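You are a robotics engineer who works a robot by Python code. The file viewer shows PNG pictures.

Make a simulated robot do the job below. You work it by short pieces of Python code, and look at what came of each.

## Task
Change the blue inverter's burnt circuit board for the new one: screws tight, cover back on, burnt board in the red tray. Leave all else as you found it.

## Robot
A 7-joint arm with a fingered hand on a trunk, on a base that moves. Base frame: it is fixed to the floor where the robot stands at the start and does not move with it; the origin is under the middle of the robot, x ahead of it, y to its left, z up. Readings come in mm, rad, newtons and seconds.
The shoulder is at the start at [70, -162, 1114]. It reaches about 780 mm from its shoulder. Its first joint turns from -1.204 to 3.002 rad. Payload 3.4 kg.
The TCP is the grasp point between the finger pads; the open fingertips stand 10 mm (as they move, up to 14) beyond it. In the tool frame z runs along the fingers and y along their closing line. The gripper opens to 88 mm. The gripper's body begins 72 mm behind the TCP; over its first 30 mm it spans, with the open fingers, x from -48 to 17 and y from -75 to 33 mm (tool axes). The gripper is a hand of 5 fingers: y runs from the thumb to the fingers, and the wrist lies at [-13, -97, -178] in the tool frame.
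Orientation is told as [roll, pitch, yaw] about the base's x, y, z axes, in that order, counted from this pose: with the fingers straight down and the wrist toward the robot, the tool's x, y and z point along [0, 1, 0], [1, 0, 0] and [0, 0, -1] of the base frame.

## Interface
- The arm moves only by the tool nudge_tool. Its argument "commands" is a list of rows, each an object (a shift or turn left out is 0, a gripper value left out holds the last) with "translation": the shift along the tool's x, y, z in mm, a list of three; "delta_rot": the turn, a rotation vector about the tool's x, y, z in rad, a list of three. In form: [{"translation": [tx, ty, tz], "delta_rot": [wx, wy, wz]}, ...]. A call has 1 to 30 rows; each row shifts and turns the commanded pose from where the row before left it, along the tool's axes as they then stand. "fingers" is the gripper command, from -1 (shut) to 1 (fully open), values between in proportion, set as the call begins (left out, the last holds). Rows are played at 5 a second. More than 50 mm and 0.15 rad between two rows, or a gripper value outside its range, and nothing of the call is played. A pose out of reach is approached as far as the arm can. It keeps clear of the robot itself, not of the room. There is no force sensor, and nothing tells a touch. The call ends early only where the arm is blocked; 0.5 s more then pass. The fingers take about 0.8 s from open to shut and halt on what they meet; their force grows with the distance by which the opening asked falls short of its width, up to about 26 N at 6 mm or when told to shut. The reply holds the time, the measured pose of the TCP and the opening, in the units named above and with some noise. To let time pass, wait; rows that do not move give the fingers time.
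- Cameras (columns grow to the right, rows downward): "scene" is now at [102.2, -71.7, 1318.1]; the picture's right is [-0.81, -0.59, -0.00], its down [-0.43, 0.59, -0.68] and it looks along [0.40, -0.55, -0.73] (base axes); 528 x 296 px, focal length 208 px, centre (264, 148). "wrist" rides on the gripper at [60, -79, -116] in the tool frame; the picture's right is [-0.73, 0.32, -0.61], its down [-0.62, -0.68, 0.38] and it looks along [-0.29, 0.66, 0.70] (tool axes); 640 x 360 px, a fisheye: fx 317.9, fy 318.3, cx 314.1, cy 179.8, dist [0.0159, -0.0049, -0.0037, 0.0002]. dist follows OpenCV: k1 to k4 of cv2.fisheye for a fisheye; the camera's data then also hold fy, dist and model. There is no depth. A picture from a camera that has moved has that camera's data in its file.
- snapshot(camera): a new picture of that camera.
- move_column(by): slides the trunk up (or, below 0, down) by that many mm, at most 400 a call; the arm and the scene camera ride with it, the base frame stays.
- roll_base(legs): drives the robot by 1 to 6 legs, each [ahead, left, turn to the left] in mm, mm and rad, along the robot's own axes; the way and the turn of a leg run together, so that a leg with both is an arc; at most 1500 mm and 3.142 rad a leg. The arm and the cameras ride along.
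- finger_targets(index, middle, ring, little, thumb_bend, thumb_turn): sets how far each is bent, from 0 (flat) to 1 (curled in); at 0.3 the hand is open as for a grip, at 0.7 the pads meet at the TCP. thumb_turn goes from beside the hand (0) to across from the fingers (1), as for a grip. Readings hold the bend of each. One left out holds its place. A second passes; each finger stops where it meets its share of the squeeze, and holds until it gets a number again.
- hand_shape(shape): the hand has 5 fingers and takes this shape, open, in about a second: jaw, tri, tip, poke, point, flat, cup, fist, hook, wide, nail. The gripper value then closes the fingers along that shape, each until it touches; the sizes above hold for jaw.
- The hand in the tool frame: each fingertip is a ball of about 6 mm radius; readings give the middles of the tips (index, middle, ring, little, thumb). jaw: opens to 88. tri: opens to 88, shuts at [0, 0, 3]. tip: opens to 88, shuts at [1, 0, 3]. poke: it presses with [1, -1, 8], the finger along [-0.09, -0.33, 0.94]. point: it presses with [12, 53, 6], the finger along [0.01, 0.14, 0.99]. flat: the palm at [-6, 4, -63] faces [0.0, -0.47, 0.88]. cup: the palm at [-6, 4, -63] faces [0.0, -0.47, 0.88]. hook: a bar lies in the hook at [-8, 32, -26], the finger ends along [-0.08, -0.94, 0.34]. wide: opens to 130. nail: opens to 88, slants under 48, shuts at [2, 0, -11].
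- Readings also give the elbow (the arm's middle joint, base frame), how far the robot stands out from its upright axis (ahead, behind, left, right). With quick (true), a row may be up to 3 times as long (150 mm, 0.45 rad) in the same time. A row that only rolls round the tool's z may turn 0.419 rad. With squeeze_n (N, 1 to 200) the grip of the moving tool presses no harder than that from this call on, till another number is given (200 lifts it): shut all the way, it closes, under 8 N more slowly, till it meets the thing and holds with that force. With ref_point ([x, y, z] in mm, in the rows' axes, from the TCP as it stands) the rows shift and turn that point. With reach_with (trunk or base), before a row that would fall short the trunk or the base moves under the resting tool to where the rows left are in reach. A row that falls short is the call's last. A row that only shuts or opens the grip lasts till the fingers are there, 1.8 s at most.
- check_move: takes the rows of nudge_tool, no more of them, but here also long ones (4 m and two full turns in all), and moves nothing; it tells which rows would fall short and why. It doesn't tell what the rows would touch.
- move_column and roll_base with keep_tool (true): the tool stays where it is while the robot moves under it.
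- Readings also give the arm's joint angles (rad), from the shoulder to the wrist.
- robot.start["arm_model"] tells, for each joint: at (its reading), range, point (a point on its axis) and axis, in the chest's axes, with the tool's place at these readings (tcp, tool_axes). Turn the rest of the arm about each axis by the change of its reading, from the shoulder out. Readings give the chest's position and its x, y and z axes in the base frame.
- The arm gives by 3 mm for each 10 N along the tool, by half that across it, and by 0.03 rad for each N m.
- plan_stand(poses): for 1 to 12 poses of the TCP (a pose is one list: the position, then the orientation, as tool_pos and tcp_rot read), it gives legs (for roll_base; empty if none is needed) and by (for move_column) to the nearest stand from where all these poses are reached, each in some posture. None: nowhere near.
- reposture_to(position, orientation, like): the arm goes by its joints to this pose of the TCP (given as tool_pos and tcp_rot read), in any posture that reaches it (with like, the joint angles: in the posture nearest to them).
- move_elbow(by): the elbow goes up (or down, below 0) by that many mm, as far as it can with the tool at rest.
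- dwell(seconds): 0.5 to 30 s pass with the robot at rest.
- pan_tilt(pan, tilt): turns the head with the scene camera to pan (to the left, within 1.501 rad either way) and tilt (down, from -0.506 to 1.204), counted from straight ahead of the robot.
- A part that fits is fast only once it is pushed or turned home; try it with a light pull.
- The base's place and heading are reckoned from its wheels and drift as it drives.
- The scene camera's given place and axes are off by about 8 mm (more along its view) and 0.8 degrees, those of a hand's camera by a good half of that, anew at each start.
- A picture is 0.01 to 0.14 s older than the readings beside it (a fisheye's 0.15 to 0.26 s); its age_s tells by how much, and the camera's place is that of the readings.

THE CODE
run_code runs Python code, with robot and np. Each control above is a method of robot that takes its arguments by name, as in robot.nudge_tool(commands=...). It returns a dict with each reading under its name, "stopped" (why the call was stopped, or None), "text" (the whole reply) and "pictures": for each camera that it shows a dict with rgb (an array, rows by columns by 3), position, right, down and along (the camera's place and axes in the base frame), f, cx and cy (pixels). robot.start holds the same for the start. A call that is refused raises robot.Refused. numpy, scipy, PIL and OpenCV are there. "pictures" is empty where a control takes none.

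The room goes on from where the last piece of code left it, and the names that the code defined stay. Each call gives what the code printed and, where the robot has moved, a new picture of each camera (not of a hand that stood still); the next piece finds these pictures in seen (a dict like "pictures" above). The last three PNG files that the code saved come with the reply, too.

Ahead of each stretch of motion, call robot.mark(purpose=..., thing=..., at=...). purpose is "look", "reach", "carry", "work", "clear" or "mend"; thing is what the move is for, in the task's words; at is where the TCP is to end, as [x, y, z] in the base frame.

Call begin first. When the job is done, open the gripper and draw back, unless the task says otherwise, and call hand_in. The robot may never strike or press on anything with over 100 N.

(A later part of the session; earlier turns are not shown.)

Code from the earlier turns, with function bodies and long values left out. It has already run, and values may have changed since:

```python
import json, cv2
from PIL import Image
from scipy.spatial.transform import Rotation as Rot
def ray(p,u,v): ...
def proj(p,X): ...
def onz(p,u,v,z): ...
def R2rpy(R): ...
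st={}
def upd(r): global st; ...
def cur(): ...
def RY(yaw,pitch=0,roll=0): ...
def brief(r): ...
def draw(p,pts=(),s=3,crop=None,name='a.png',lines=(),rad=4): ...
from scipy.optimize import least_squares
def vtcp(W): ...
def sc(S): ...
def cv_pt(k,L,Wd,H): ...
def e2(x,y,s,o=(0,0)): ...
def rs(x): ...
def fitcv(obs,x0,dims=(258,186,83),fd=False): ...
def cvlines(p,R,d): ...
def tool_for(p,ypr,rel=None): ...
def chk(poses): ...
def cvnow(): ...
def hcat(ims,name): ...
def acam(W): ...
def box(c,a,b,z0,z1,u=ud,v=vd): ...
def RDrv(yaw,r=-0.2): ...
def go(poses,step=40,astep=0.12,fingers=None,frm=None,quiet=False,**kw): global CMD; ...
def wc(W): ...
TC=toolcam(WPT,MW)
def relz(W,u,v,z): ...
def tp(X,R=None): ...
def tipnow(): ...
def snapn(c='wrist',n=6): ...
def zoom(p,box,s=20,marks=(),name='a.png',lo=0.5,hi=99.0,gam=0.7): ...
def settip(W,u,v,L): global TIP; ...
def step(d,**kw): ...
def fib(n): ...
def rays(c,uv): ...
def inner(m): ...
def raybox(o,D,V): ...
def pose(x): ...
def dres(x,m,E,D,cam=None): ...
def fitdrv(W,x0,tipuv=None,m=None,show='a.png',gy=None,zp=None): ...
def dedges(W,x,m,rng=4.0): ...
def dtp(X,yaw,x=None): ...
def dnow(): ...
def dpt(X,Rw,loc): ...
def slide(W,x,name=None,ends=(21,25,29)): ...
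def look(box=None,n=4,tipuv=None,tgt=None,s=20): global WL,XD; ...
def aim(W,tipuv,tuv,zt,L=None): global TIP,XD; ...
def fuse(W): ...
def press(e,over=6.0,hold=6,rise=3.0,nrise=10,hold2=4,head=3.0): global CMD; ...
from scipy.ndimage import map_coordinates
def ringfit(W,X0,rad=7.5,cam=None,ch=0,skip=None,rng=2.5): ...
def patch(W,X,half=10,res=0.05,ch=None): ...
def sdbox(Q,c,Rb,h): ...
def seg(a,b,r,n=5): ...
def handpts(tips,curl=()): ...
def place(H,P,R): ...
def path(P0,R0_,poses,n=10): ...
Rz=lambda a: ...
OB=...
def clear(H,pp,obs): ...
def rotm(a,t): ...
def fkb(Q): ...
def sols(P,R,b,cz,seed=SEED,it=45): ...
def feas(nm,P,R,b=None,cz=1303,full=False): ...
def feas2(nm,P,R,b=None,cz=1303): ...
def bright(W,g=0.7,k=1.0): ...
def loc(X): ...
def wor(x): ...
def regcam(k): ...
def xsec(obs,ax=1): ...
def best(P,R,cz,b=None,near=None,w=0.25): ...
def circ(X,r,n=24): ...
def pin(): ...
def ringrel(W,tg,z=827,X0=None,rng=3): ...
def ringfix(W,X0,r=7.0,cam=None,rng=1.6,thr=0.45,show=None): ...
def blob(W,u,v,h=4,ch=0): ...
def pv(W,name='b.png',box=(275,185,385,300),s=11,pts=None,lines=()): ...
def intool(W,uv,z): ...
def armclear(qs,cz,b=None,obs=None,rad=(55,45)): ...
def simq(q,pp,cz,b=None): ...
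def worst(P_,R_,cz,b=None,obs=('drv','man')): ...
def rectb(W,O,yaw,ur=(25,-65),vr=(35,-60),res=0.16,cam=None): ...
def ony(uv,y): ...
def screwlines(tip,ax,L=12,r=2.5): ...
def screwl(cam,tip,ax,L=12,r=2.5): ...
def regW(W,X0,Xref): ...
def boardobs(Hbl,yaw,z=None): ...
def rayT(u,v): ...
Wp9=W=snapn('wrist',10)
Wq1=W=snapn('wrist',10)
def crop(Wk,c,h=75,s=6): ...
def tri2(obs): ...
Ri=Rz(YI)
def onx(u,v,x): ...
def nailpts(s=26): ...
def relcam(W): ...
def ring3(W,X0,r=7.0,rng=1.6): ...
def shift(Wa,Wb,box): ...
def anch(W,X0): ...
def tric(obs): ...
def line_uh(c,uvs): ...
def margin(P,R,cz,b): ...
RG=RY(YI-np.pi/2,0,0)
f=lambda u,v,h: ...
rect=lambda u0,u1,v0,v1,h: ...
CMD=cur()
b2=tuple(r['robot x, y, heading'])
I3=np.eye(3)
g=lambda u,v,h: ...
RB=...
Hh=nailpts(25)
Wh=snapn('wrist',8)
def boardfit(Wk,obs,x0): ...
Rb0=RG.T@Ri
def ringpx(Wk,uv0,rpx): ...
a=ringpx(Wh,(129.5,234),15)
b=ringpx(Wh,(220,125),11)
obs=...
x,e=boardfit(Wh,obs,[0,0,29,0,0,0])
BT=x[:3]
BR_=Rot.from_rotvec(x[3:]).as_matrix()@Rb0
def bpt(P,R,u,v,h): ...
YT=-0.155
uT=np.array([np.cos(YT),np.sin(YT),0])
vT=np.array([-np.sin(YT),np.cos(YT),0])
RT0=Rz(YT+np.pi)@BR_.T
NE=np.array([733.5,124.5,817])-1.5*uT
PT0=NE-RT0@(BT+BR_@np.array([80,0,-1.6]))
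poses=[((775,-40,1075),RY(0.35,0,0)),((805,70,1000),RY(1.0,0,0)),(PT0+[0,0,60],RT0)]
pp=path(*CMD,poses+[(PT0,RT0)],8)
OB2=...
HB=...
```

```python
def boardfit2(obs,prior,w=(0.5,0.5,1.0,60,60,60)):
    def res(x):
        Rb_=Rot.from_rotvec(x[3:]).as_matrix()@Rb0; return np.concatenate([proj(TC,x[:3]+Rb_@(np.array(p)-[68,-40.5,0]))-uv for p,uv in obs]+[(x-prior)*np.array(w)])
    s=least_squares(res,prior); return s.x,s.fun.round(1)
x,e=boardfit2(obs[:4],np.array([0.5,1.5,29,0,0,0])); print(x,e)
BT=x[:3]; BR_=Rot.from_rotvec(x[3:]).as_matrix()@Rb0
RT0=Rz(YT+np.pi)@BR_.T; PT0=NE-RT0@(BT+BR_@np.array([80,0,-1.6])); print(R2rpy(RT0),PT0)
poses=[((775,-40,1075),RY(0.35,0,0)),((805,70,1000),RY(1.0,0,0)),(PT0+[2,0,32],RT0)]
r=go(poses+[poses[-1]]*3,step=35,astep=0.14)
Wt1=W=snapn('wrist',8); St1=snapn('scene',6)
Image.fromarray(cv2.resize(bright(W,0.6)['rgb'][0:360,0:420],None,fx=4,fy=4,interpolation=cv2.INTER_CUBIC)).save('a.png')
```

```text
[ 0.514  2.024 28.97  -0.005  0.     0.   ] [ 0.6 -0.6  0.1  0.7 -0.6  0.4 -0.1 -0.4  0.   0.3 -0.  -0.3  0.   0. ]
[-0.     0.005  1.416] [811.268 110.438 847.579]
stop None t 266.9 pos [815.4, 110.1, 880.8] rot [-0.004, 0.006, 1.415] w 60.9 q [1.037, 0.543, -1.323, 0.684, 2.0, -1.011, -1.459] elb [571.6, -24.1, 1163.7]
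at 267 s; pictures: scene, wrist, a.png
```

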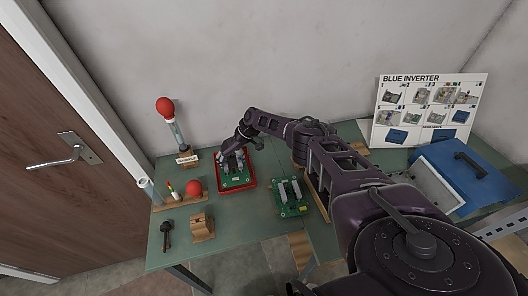

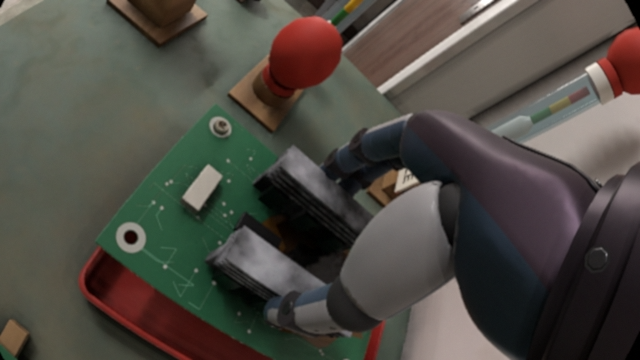

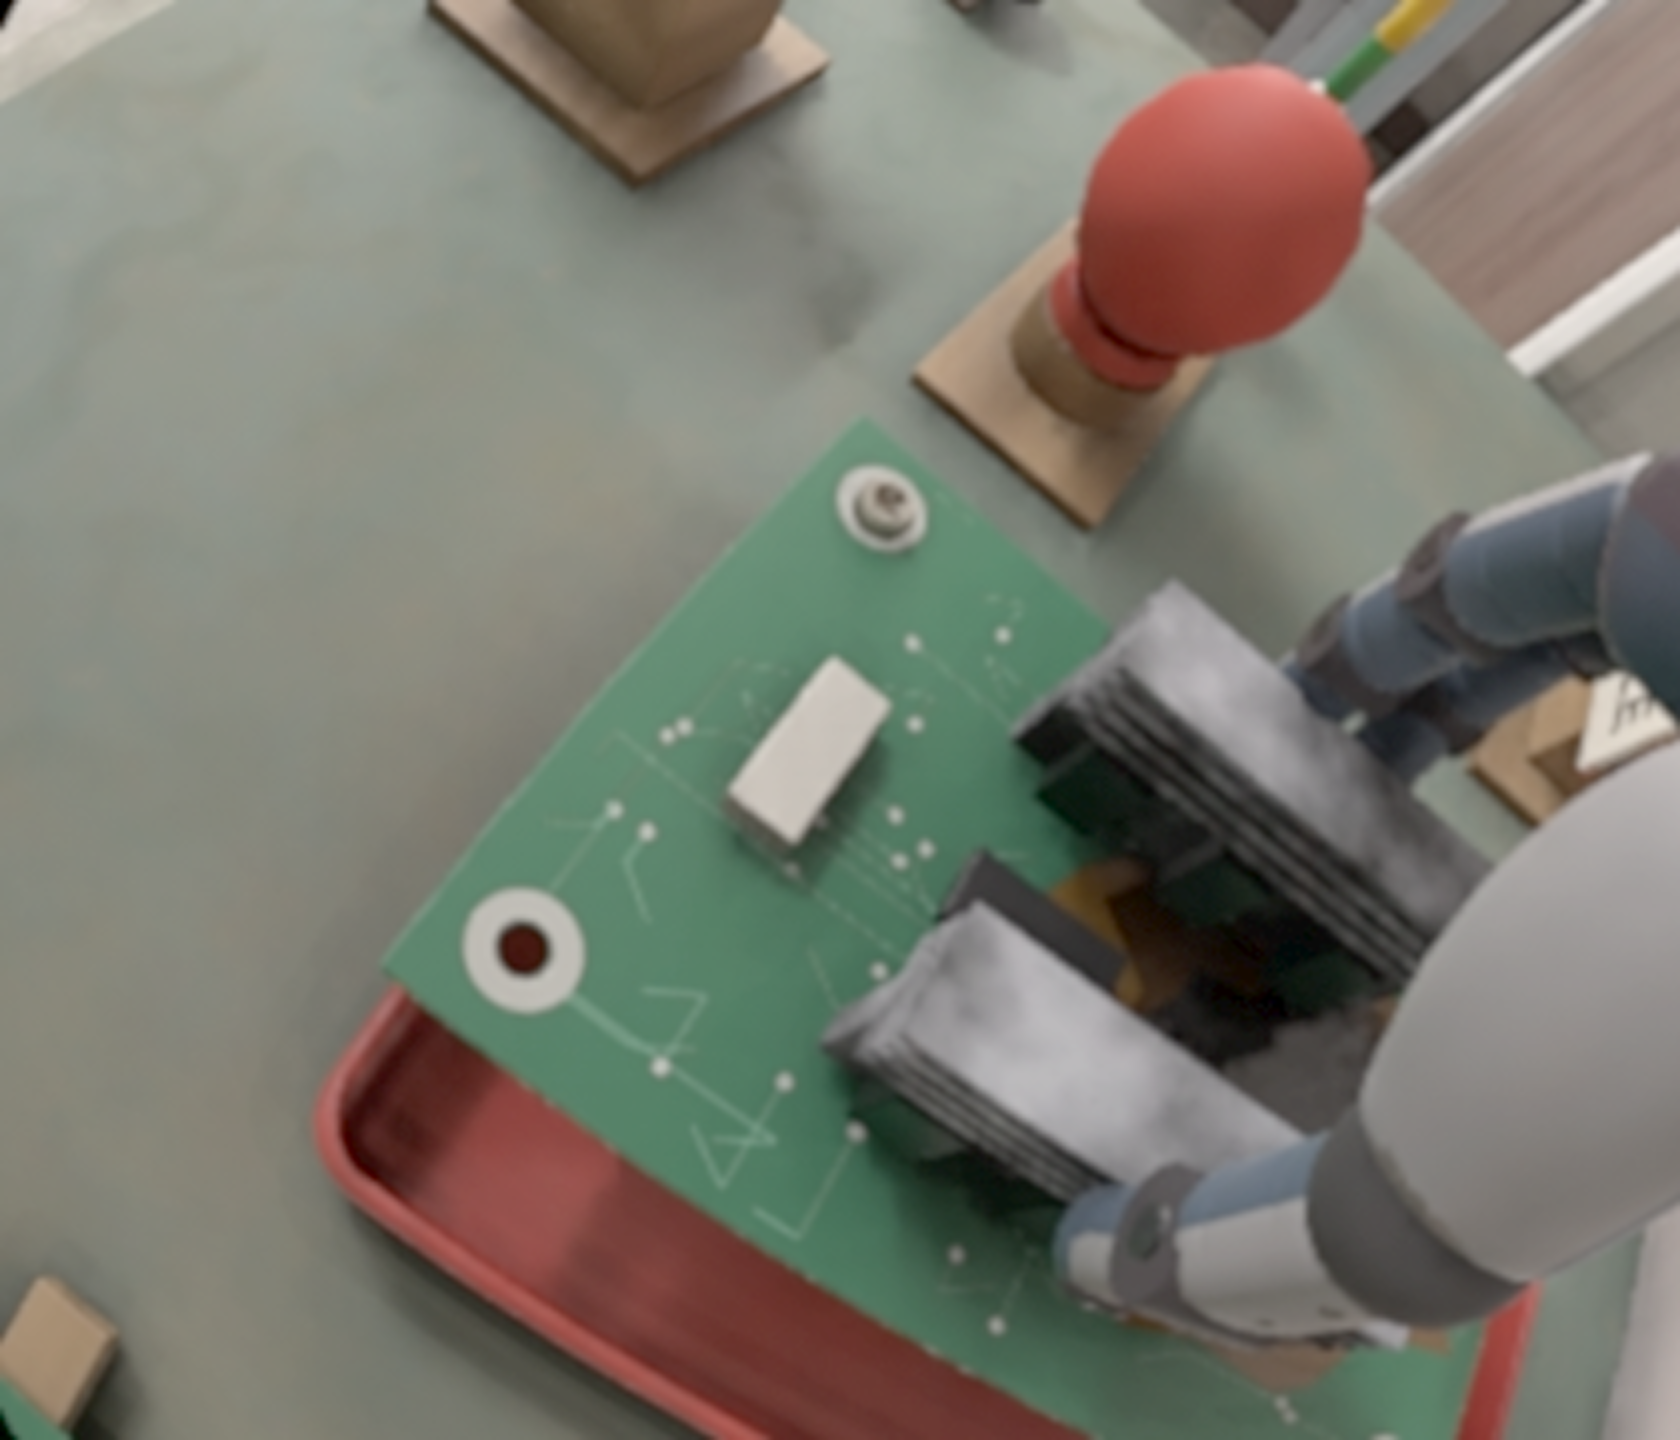

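```python
def cropv(Wk,box,s):
    return draw(dict(TC,rgb=bright(Wk,0.65)['rgb']),[],s,box,None)
A=cropv(Wt1,(60,220,160,330),6); B=cropv(Wp9,(70,130,170,240),6); C_=cropv(Wq1,(210,0,310,110),6)
Image.fromarray(np.hstack([A,B,C_])).save('a.png')
a=ringpx(Wt1,(131,237),15); b=ringpx(Wt1,(220,127),11); print(a,b)
x,e=boardfit2([((136,0,0),a),((136,-81,0),b),((148,12,0),(95.3,240.8)),((148,-93,0),(216.3,104))],np.array([0.5,2,30,0,0,0])); print(x,e)
```

```text
[130.492 237.033] [219.88  126.144]
[-0.715  1.497 29.963 -0.007 -0.001 -0.   ] [ 0.7 -0.2  0.3  1.2 -0.5 -0.2 -0.6 -1.  -0.6 -0.3 -0.  -0.4 -0.1 -0. ]
at 267 s; pictures: a.png
```

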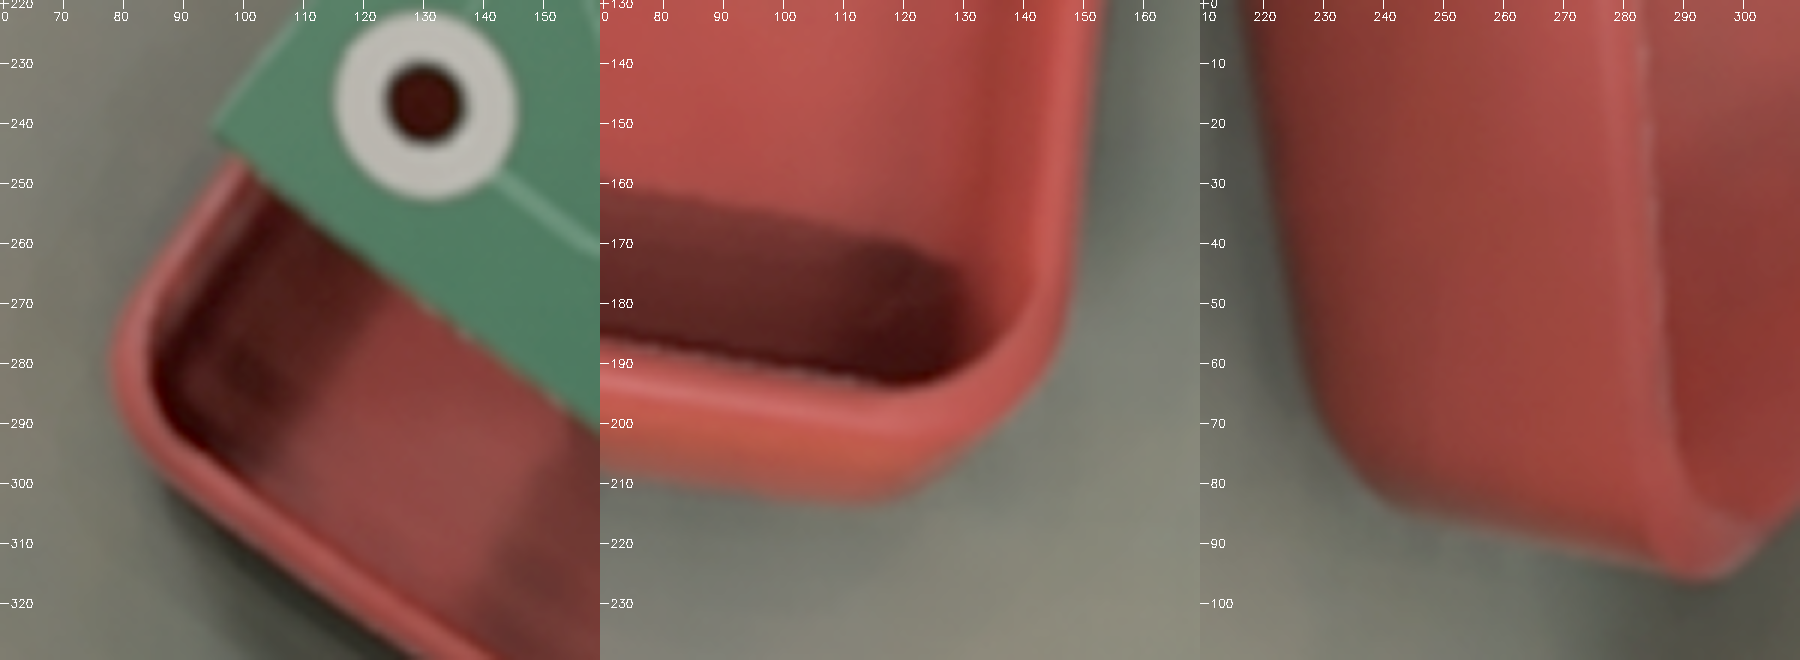

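```python
def line_uz(obs,axis):
    L=[]
    for c,uvs in obs:
        for uv in uvs:
            o,d=ray(c,*uv); o2=np.array([o@axis,o[2]]); d2=np.array([d@axis,d[2]]); L.append((o2,d2/np.linalg.norm(d2)))
    A=sum(np.eye(2)-np.outer(d,d) for o,d in L); bb=sum((np.eye(2)-np.outer(d,d))@o for o,d in L); x=np.linalg.solve(A,bb)
    return x.round(1),[round(float(d[0]*(x-o)[1]-d[1]*(x-o)[0]),1) for o,d in L]
c1,c2,c3=wc(Wt1),wc(Wp9),wc(Wq1)
print('near inner',line_uz([(c2,[(75,186),(110,192.5)]),(c3,[(283.8,15),(286.5,55)])],uT))
print('near inner all',line_uz([(c1,[(102,249),(88,268)]),(c2,[(75,186),(110,192.5)]),(c3,[(283.8,15),(286.5,55)])],uT))
print('near bottom',[ (onz(c3,*uv,800)@uT).round(1) for uv in ((217,15),(224,50))],[(onz(c2,*uv,800)@uT).round(1) for uv in ((75,207),(105,213))])
for z in (817,822,826):
    print(z,'near outer',[(onz(c1,*uv,z)@uT).round(1) for uv in ((98,245.5),(82,268))],'inner',[(onz(c1,*uv,z)@uT).round(1) for uv in ((102,249),(88,268))],'right outer',[(onz(c1,*uv,z)@vT).round(1) for uv in ((95,305),(128,329),(170,355))],'far',[(onz(c1,*uv,z)@uT).round(1) for uv in ((366,355),(376,355))])
print(NE@uT,NE@vT)
```

```text
near inner (array([714.7, 820.1]), [-0.1, 0.1, 0.1, -0.1])
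near inner all (array([713.4, 821.3]), [0.6, 0.8, -1.0, -0.8, 0.4, 0.3])
near bottom [np.float64(713.1), np.float64(713.7)] [np.float64(712.9), np.float64(712.3)]
817 near outer [np.float64(709.6), np.float64(709.7)] inner [np.float64(712.4), np.float64(712.3)] right outer [np.float64(161.8), np.float64(161.5), np.float64(161.6)] far [np.float64(906.0), np.float64(916.9)]
822 near outer [np.float64(710.1), np.float64(710.2)] inner [np.float64(712.9), np.float64(712.7)] right outer [np.float64(161.7), np.float64(161.4), np.float64(161.5)] far [np.float64(901.1), np.float64(911.7)]
826 near outer [np.float64(710.6), np.float64(710.7)] inner [np.float64(713.3), np.float64(713.1)] right outer [np.float64(161.6), np.float64(161.3), np.float64(161.4)] far [np.float64(897.1), np.float64(907.4)]
703.9861354611575 236.24523841144654
at 267 s; pictures: none, as the robot has not moved
```

```python
BT=x[:3]; BR_=Rot.from_rotvec(x[3:]).as_matrix()@Rb0
P,R=cur(); Pcam=c1['position']-R@TC['position']; bias=CMD[0]-(0.6*Pcam+0.4*P); print('bias',bias, Pcam-P)
Rboard=Rz(YT+np.pi)@Rot.from_euler('y',-0.108).as_matrix(); print(Rboard[:,0])
RT1=Rboard@BR_.T; NE=708.3*uT+232.5*vT+[0,0,820.8]
PT1=NE-RT1@(BT+BR_@np.array([80,0,-1.6])); print(R2rpy(RT1),PT1,'far end',bpt(PT1,RT1,-12,-40,-1.6))
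PT1c=PT1+bias
r=go([(PT1c+[0,0,14],RT1,14),(PT1c+[0,0,3],RT1,6),(PT1c+[0,0,3],RT1),(PT1c+[0,0,3],RT1),(PT1c+[0,0,3],RT1)])
Wt2=W=snapn('wrist',8)
draw(dict(TC,rgb=bright(W,0.6)['rgb']),[],5,(50,70,300,320),'a.png');
```

```text
bias [-2.955  0.622 -1.12 ] [ 1.372 -0.472 -0.169]
[-0.982  0.153  0.108]
[0.109 0.007 1.416] [816.779 106.39  843.64 ] far end [892.786  95.314 803.554]
stop None t 267.8 pos [815.9, 107.5, 867.8] rot [0.058, 0.009, 1.413] w 61.0 q [1.065, 0.386, -1.318, 0.326, 2.07, -1.145, -1.623] elb [583.8, 23.2, 1159.5]
!! None ['out of reach, approached as far as the arm can: row 2 (row 2: the arm is stretched; short by 10.0 mm and 0.052 rad)']
at 268 s; pictures: scene, wrist, a.png
```

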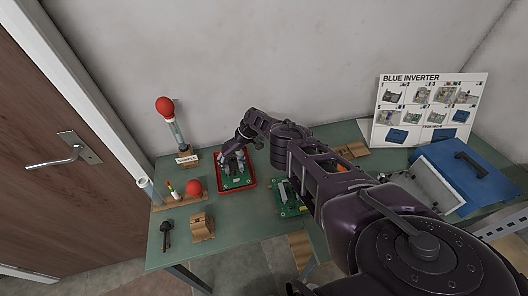

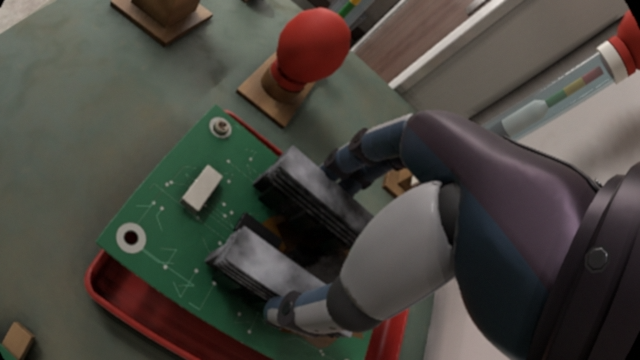

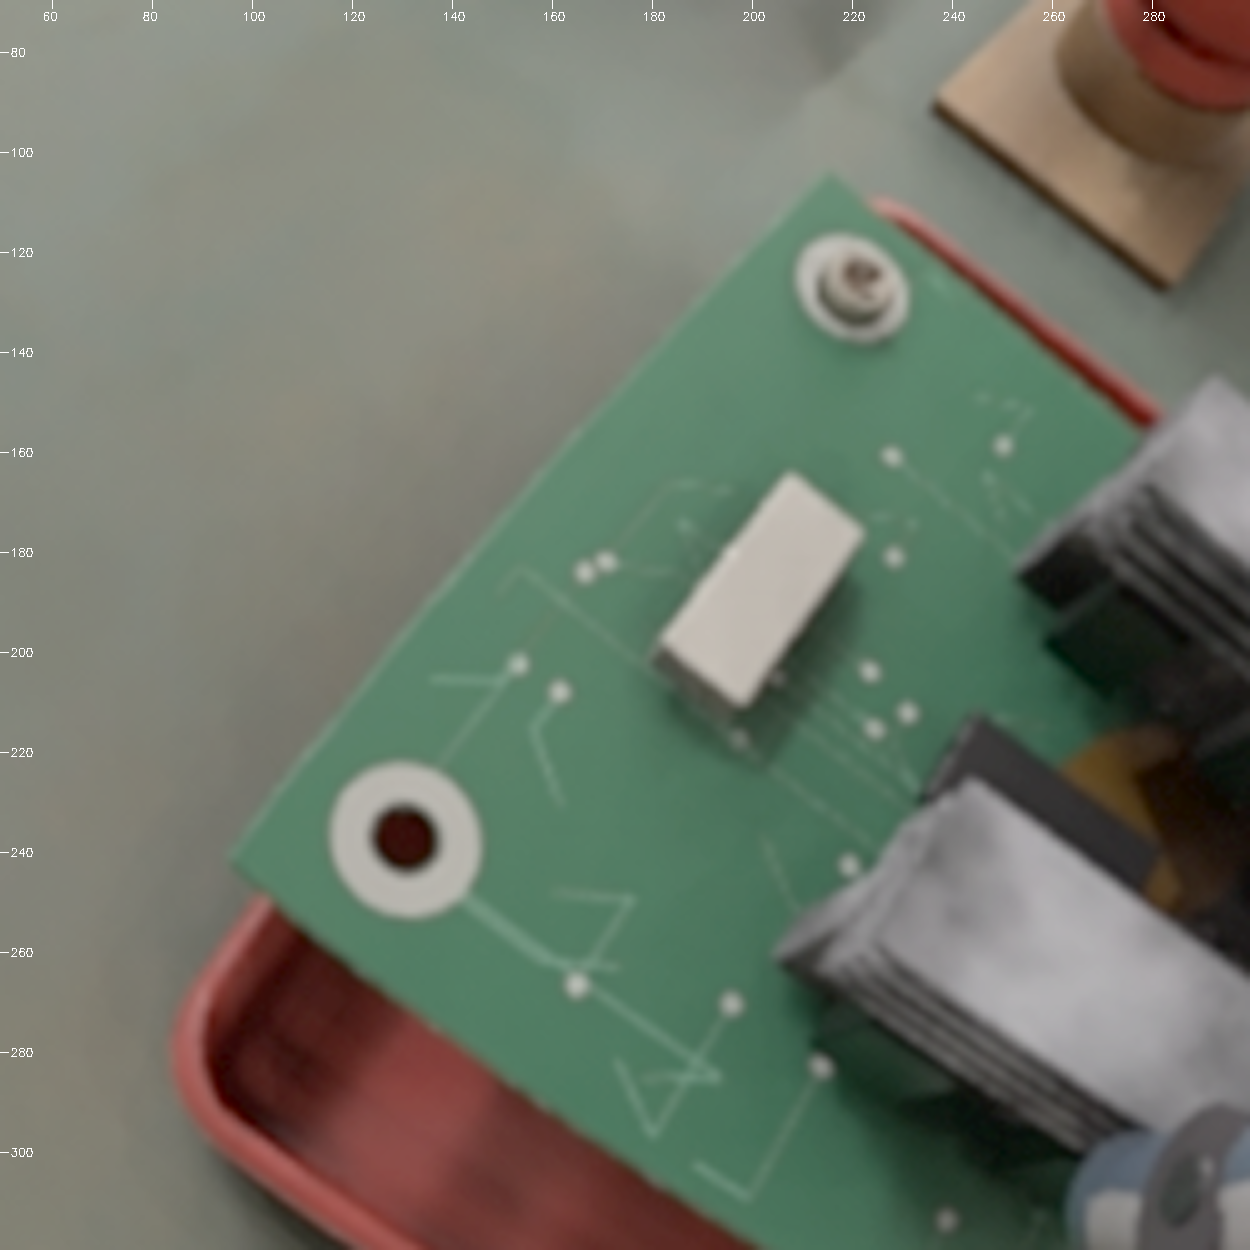

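```python
r=upd(robot.move_column(by=-60,keep_tool=True)); brief(r); CMD=cur()
PT1c=PT1+[-1,0.3,0]
r=go([(PT1c+[1.5,0,14],RT1,14),(PT1c+[0,0,3],RT1,6),(PT1c+[0,0,3],RT1),(PT1c+[0,0,3],RT1),(PT1c+[0,0,3],RT1)])
Wt2=W=snapn('wrist',8)
draw(dict(TC,rgb=bright(W,0.6)['rgb']),[],5,(50,70,300,320),'a.png');
```

```text
stop None t 269.3 pos [816.2, 107.6, 867.9] rot [0.058, 0.011, 1.413] w 60.4 q [1.136, 0.607, -1.386, 0.791, 2.025, -1.093, -1.325] elb [579.3, -41.3, 1129.5]
stop None t 270.6 pos [816.2, 107.3, 845.2] rot [0.112, 0.005, 1.422] w 60.4 q [1.121, 0.471, -1.351, 0.492, 2.063, -1.199, -1.478] elb [583.4, -2.4, 1116.2]
at 271 s; pictures: scene, wrist, a.png
```

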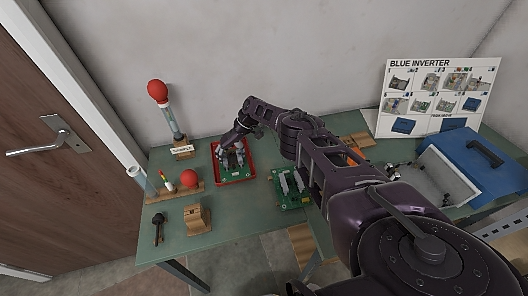

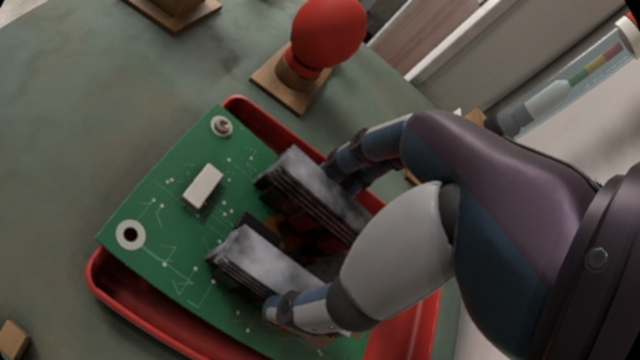

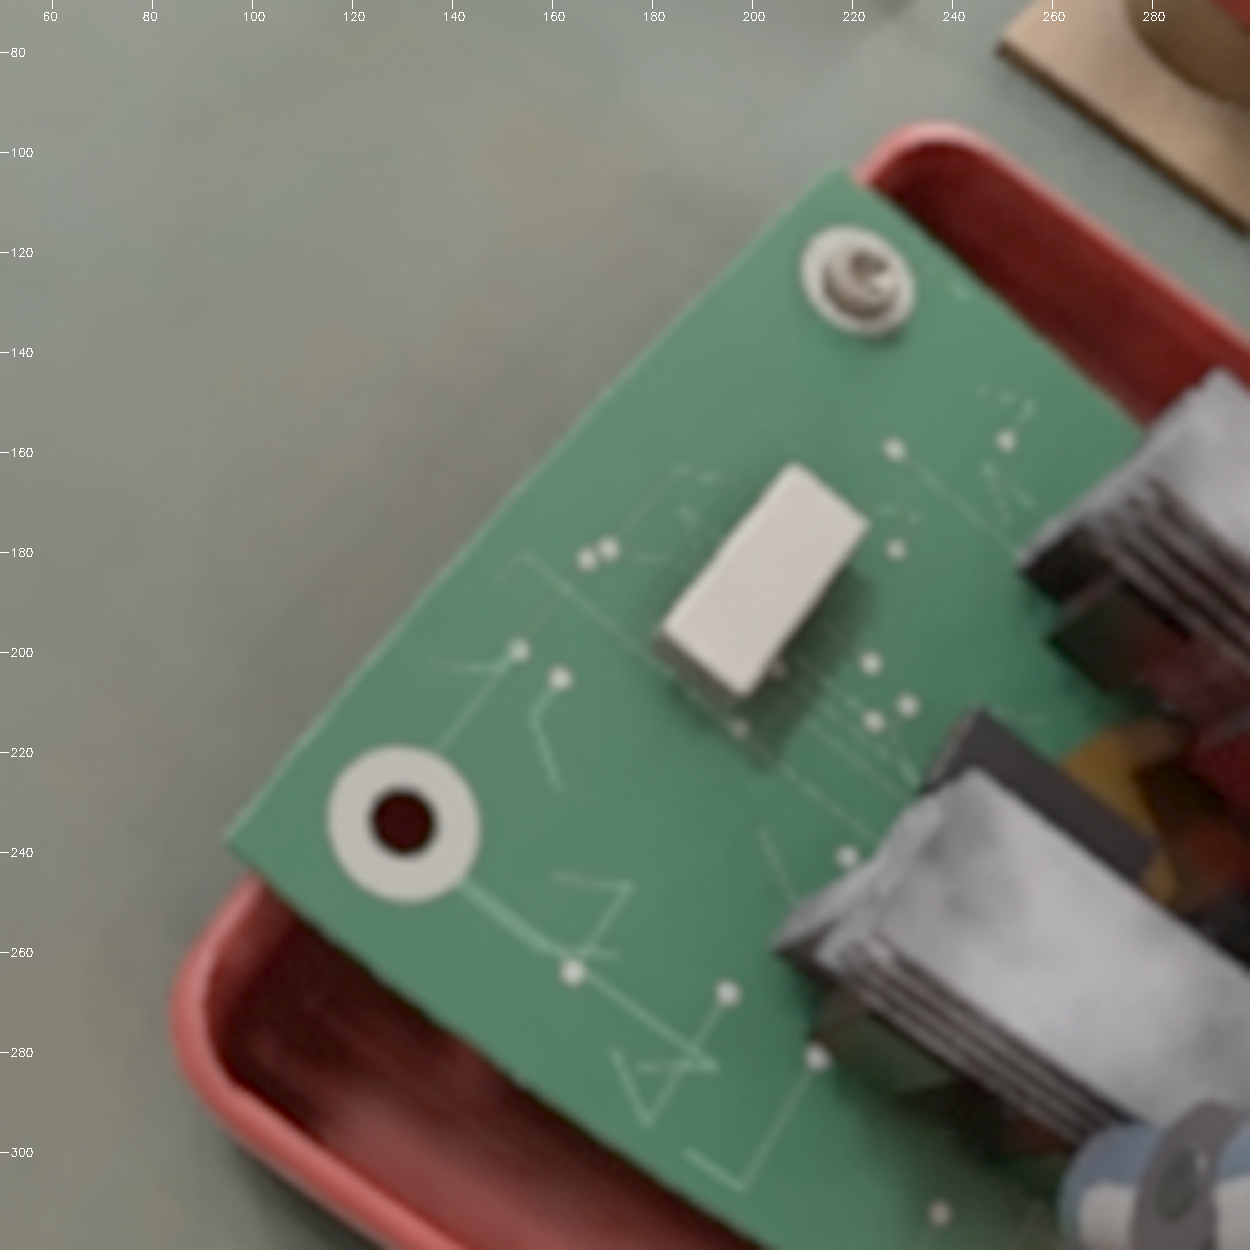

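```python
robot.mark(purpose='clear',thing='burnt circuit board',at=[800,120,895])
r=go([(CMD[0]+[0,0,-1],RT1),(CMD[0]+[0,0,-1],RT1)],fingers=82/44-1,squeeze_n=200)
Wt3=W=snapn('wrist',6)
RP=RY(1.40,0,0)
r=go([(CMD[0]+[2,0,32],RT1,16),(np.array([775,145,885.]),RP),(np.array([775,145,885.]),RP)])
r=upd(robot.hand_shape(shape='nail')); print(st['fingertips'],st['width'])
Wt4=W=snapn('wrist',8)
draw(dict(TC,rgb=bright(W,0.6)['rgb']),[],4,(100,100,420,360),'a.png');
```

```text
stop None t 271.5 pos [815.3, 106.2, 845.5] rot [0.112, 0.005, 1.422] w 80.4 q [1.117, 0.471, -1.349, 0.494, 2.063, -1.197, -1.48] elb [583.4, -2.4, 1116.2]
stop None t 273.3 pos [771.6, 144.0, 883.5] rot [0.004, -0.003, 1.4] w 81.0 q [1.141, 0.78, -1.464, 1.306, 1.871, -0.86, -0.977] elb [556.0, -90.6, 1137.3]
[[0.0, 48.7, 1.8], [-7.6, -3.6, -35.9], [-21.1, -6.0, -46.8], [-30.4, -7.3, -51.8], [1.0, -49.9, 0.8]] 81.2
at 277 s; pictures: scene, wrist, a.png
```

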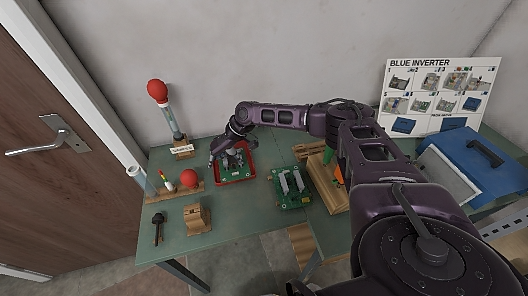

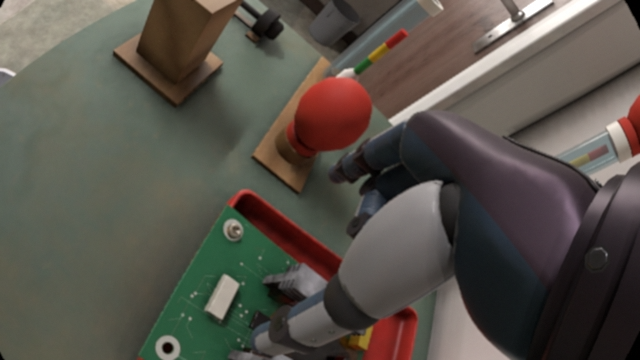

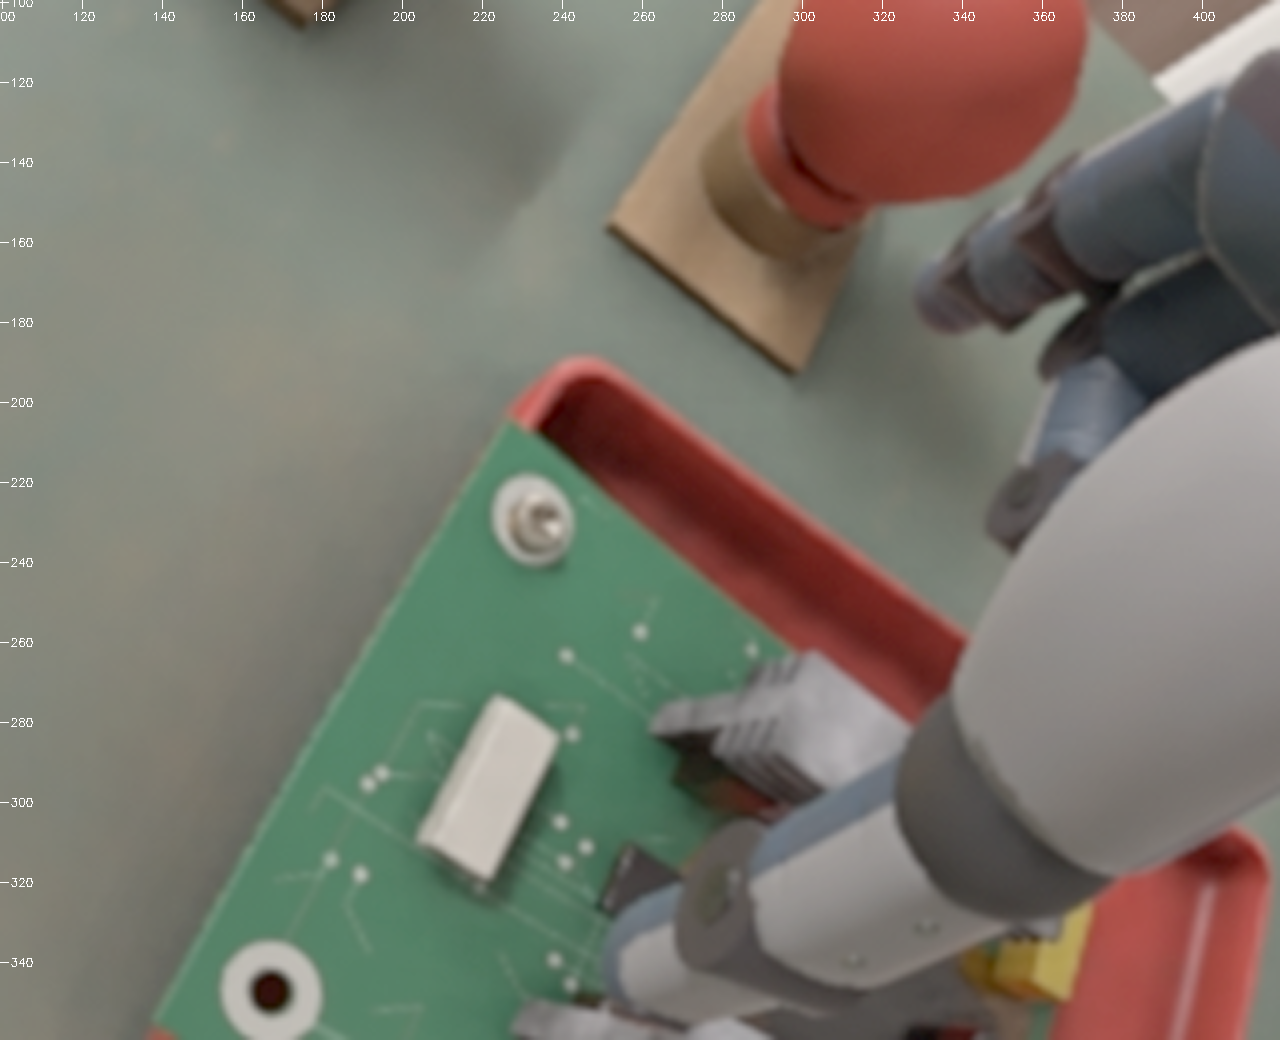

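```python
cam=wc(W); a=ringpx(W,(233,229.5),12); 
XB=ringfit(W,onz(cam,*a,820.8),7.0); print(a,XB)
XA=ringfit(W,onz(cam,167.5,347.5,820.8),7.0); print(XA); d=XA[0]-XB[0]; print(np.linalg.norm(d),np.arctan2(d[1],d[0])+np.pi/2)
XB=XB[0]; print('u,v',XB@uT,XB@vT,'rim outer',onz(cam,227,203,820.5)@uT,'inner',onz(cam,233.5,207,820.5)@uT)
nB=Rot.from_rotvec(0.11*vT).apply([0,0,1.]); print(nB)
# hand: vertical, closing line along the board's near edge
RP=RY(1.405,0,0.03); print('tool z . normal',np.degrees(np.arccos(-RP[:,2]@nB)))
NAIL=np.array([2.5,-0.3,-5.0])   # between the nails, at the surface they stand on
PP=XB-RP@NAIL; print(PP)
Rbw=np.stack([np.cross(vT,nB),vT,nB],1); OBt={k:(XB+Rbw@o[0],Rbw,o[2]) for k,o in RB.items()}; OBt['bulb']=OB2['bulb']
poses=[(PP+[-4,0,50],RP),(PP+[-1,0,12],RP,20)]
clear(nailpts(25),path(*CMD,poses+[(PP,RP)]),OBt); chk(poses+[(PP,RP)])
```

```text
[232.632 229.104] (array([754.266, 160.288, 820.8  ]), np.float64(7.084631522473205), array([232.859, 229.465]), np.float64(0.08881306061689331), 48)
(array([741.281,  78.674, 820.8  ]), np.float64(6.925495691780506), array([167.492, 347.608]), np.float64(0.06447429731510335), 48)
82.64085573134487 -0.15778167036713175
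u,v 720.4783332638551 274.80989515710706 rim outer 708.4027961351172 inner 713.4151784396574
[ 0.108 -0.017  0.994]
tool z . normal 4.5837999488477505
[756.632 160.196 815.727]
   fin1 2.0 at step 29 pt [-34.   1. -42.   7.]
   stem1 12.8 at step 29 pt [-34.   6. -31.   7.]
   tr1 20.6 at step 29 pt [-34.   6. -31.   7.]
   fin2 29.8 at step 29 pt [  0. -34. -42.  13.]
   conn 2.3 at step 29 pt [  2. -32. -17.   8.]
   bulb 43.2 at step 10 pt [  6.  32. -36.   9.]
every row is in reach
fingertips at the last pose, as now bent (base frame): [[767.0, 209.0, 815.0], [768.0, 157.0, 855.0], [780.0, 152.0, 863.0], [789.0, 150.0, 868.0], [750.0, 112.0, 816.0]]
at 279 s; pictures: scene, wrist
```

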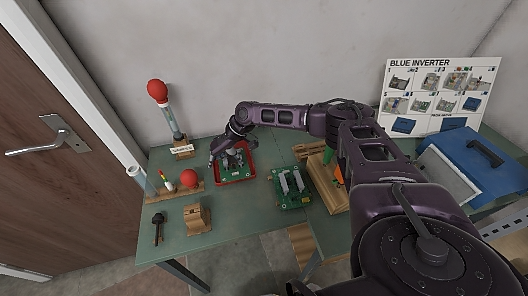

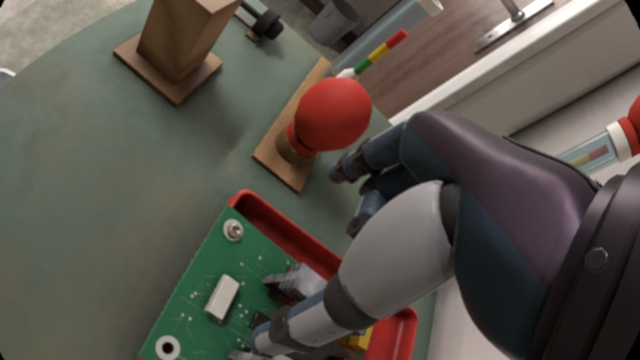

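```python
Wt5=W=snapn('wrist',6); print(shift(Wt4,Wt5,(195,265,250,330)),shift(Wt4,Wt5,(240,100,330,195)),shift(Wt4,Wt5,(218,214,248,244)))
a=zoom(Wt4,(210,185,270,250),14,name=None,lo=1,hi=99.9,gam=0.8); b=zoom(Wt5,(210,185,270,250),14,name=None,lo=1,hi=99.9,gam=0.8); Image.fromarray(np.hstack([a,b])).save('a.png')
```

```text
[-0.03  0.  ] [-0.02 -0.  ] [-0.01  0.01]
at 282 s; pictures: a.png
```

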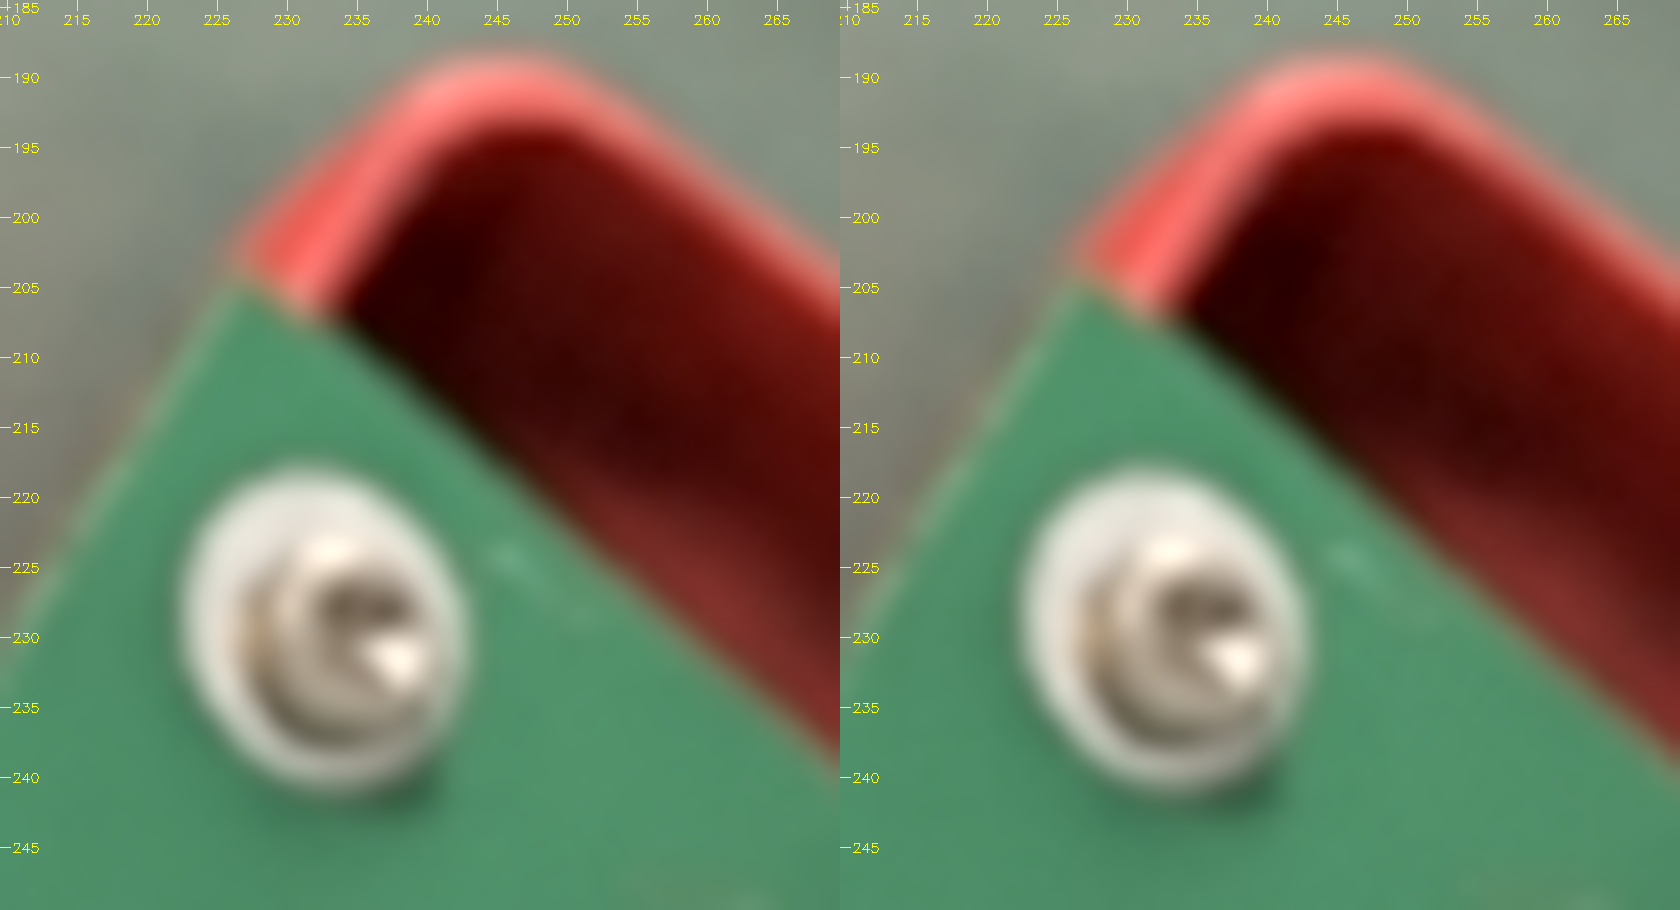

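```python
Sa=snapn('scene',6); Wa_=snapn('wrist',4)
import time; time.sleep(2)
Sb=snapn('scene',6); Wb_=snapn('wrist',4)
d=np.abs(Sa['f32']-Sb['f32']).mean(2); d=cv2.GaussianBlur(d,(0,0),1); print(d.max(),np.unravel_index(d.argmax(),d.shape),np.median(d))
d2=np.abs(Wa_['f32']-Wb_['f32']).mean(2); d2=cv2.GaussianBlur(d2,(0,0),1); print(d2.max(),np.unravel_index(d2.argmax(),d2.shape),np.median(d2))
Image.fromarray(cv2.resize(Sb['rgb'][60:280,120:528],None,fx=4,fy=4,interpolation=cv2.INTER_CUBIC)).save('c.png')
```

```text
8.271212 (np.int64(173), np.int64(463)) 0.36315387
7.3799114 (np.int64(128), np.int64(609)) 2.7797942
at 291 s; pictures: c.png
```

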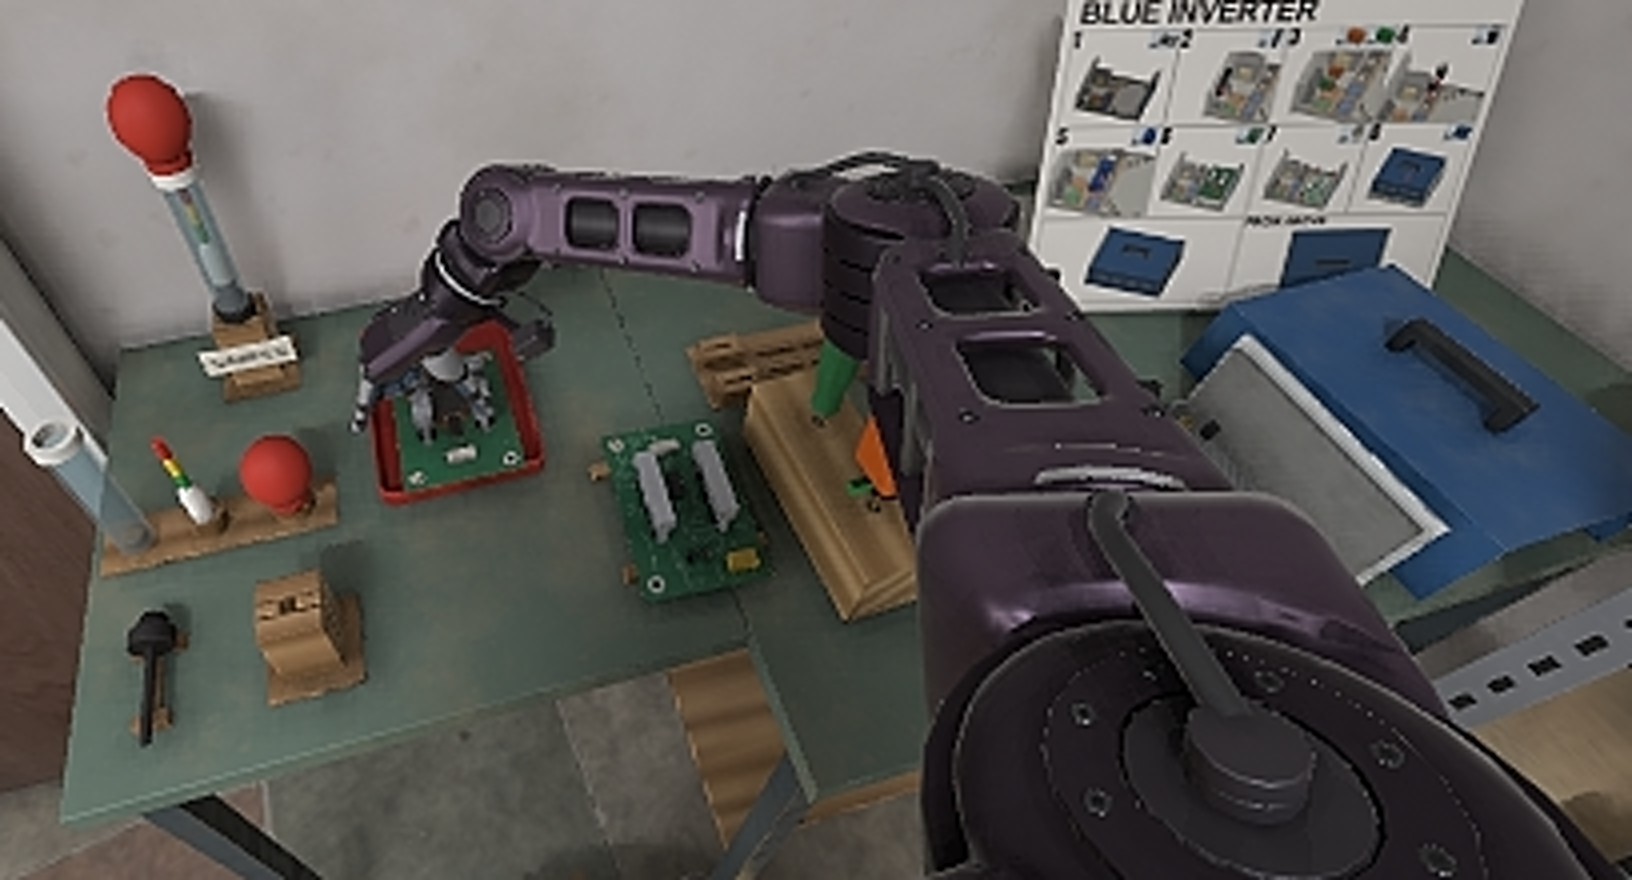

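```python
RP=RY(1.405,0,0.07); PP=XB-RP@NAIL
robot.mark(purpose='reach',thing='back-right screw',at=PP.round().tolist())
r=go([(PP+[-3,0,52],RP,12),(PP+[-2,0,30],RP,12),(PP+[0,0,7],RP,12)]+[(PP+[0,0,7],RP)]*3,fingers=17/44-1)
Wb1=W=snapn('wrist',4); print(st['fingertips'])
def ringtool(W,X0T,nT,r=7.0,rng=1.6,free=True):
    """ring centre in the tool frame, from grey-to-green edges; nT: its normal in the tool frame"""
    im=W.get('f32',W['rgb']).astype(float); nT=np.array(nT,float)/np.linalg.norm(nT); e1=np.cross(nT,[0,1,0]); e1/=np.linalg.norm(e1); e2=np.cross(nT,e1); X=np.array(X0T,float); rr_=r
    for it in range(5):
        pts=[]
        for t in np.linspace(0,2*np.pi,72,endpoint=False):
            dv=np.cos(t)*e1+np.sin(t)*e2; rs=np.linspace(r-rng-1,r+rng+1,45); uv=proj(TC,X+np.outer(rs,dv))
            c=np.array([map_coordinates(im[...,k],[uv[:,1],uv[:,0]],order=1) for k in range(3)]); g=-np.gradient(np.convolve(np.pad(c[0],2,'edge'),np.ones(5)/5,'valid')); i=8+int(np.argmax(g[8:-8])); a,b=c[:,i-8],c[:,i+8]
            if 8<i<36 and b[1]>1.15*b[0] and b[1]>1.03*b[2] and a[0]>1.4*b[0] and a[2]>0.82*a[0]:
                w=g[i-5:i+6].clip(0)**2; q=(rs[i-5:i+6]*w).sum()/w.sum(); pts.append(q*np.array([np.cos(t),np.sin(t)]))
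        pts=np.array(pts); s=least_squares(lambda x:np.linalg.norm(pts-x,axis=1)-r,[0,0],loss='cauchy',f_scale=0.2); Xp=X; X=X+s.x[0]*e1+s.x[1]*e2
    s=least_squares(lambda x:np.linalg.norm(pts-x[:2],axis=1)-x[2],[0,0,r],loss='cauchy',f_scale=0.15); Xs=Xp+s.x[0]*e1+s.x[1]*e2
    return X,TC['position']+(Xs-TC['position'])*r/s.x[2],len(pts)
P,R=cur(); nT=R.T@nB
XT,XT3,n=ringtool(W,R.T@(XB-P),nT); print('pred',R.T@(XB-P),'fit',XT,XT3,n,proj(TC,XT))
zoom(W,(275,205,345,265),18,marks=[proj(TC,XT),proj(TC,XT+3.7*nT)],name='a.png',lo=1,hi=99.8,gam=0.7);
```

```text
stop None t 293.8 pos [755.2, 159.6, 822.9] rot [0.07, -0.004, 1.408] w 16.7 q [1.012, 0.677, -1.435, 1.154, 1.908, -0.845, -1.086] elb [553.1, -61.5, 1102.8]
[[1.9, 13.8, -9.9], [-7.1, -2.7, -39.5], [-21.1, -6.0, -46.8], [-30.4, -7.3, -51.8], [2.6, -15.1, -11.8]]
pred [0.883 0.519 2.169] fit [-0.398  2.29   2.229] [ 1.486 -0.626 -1.86 ] 43 [311.492 239.53 ]
at 294 s; pictures: scene, wrist, a.png
```

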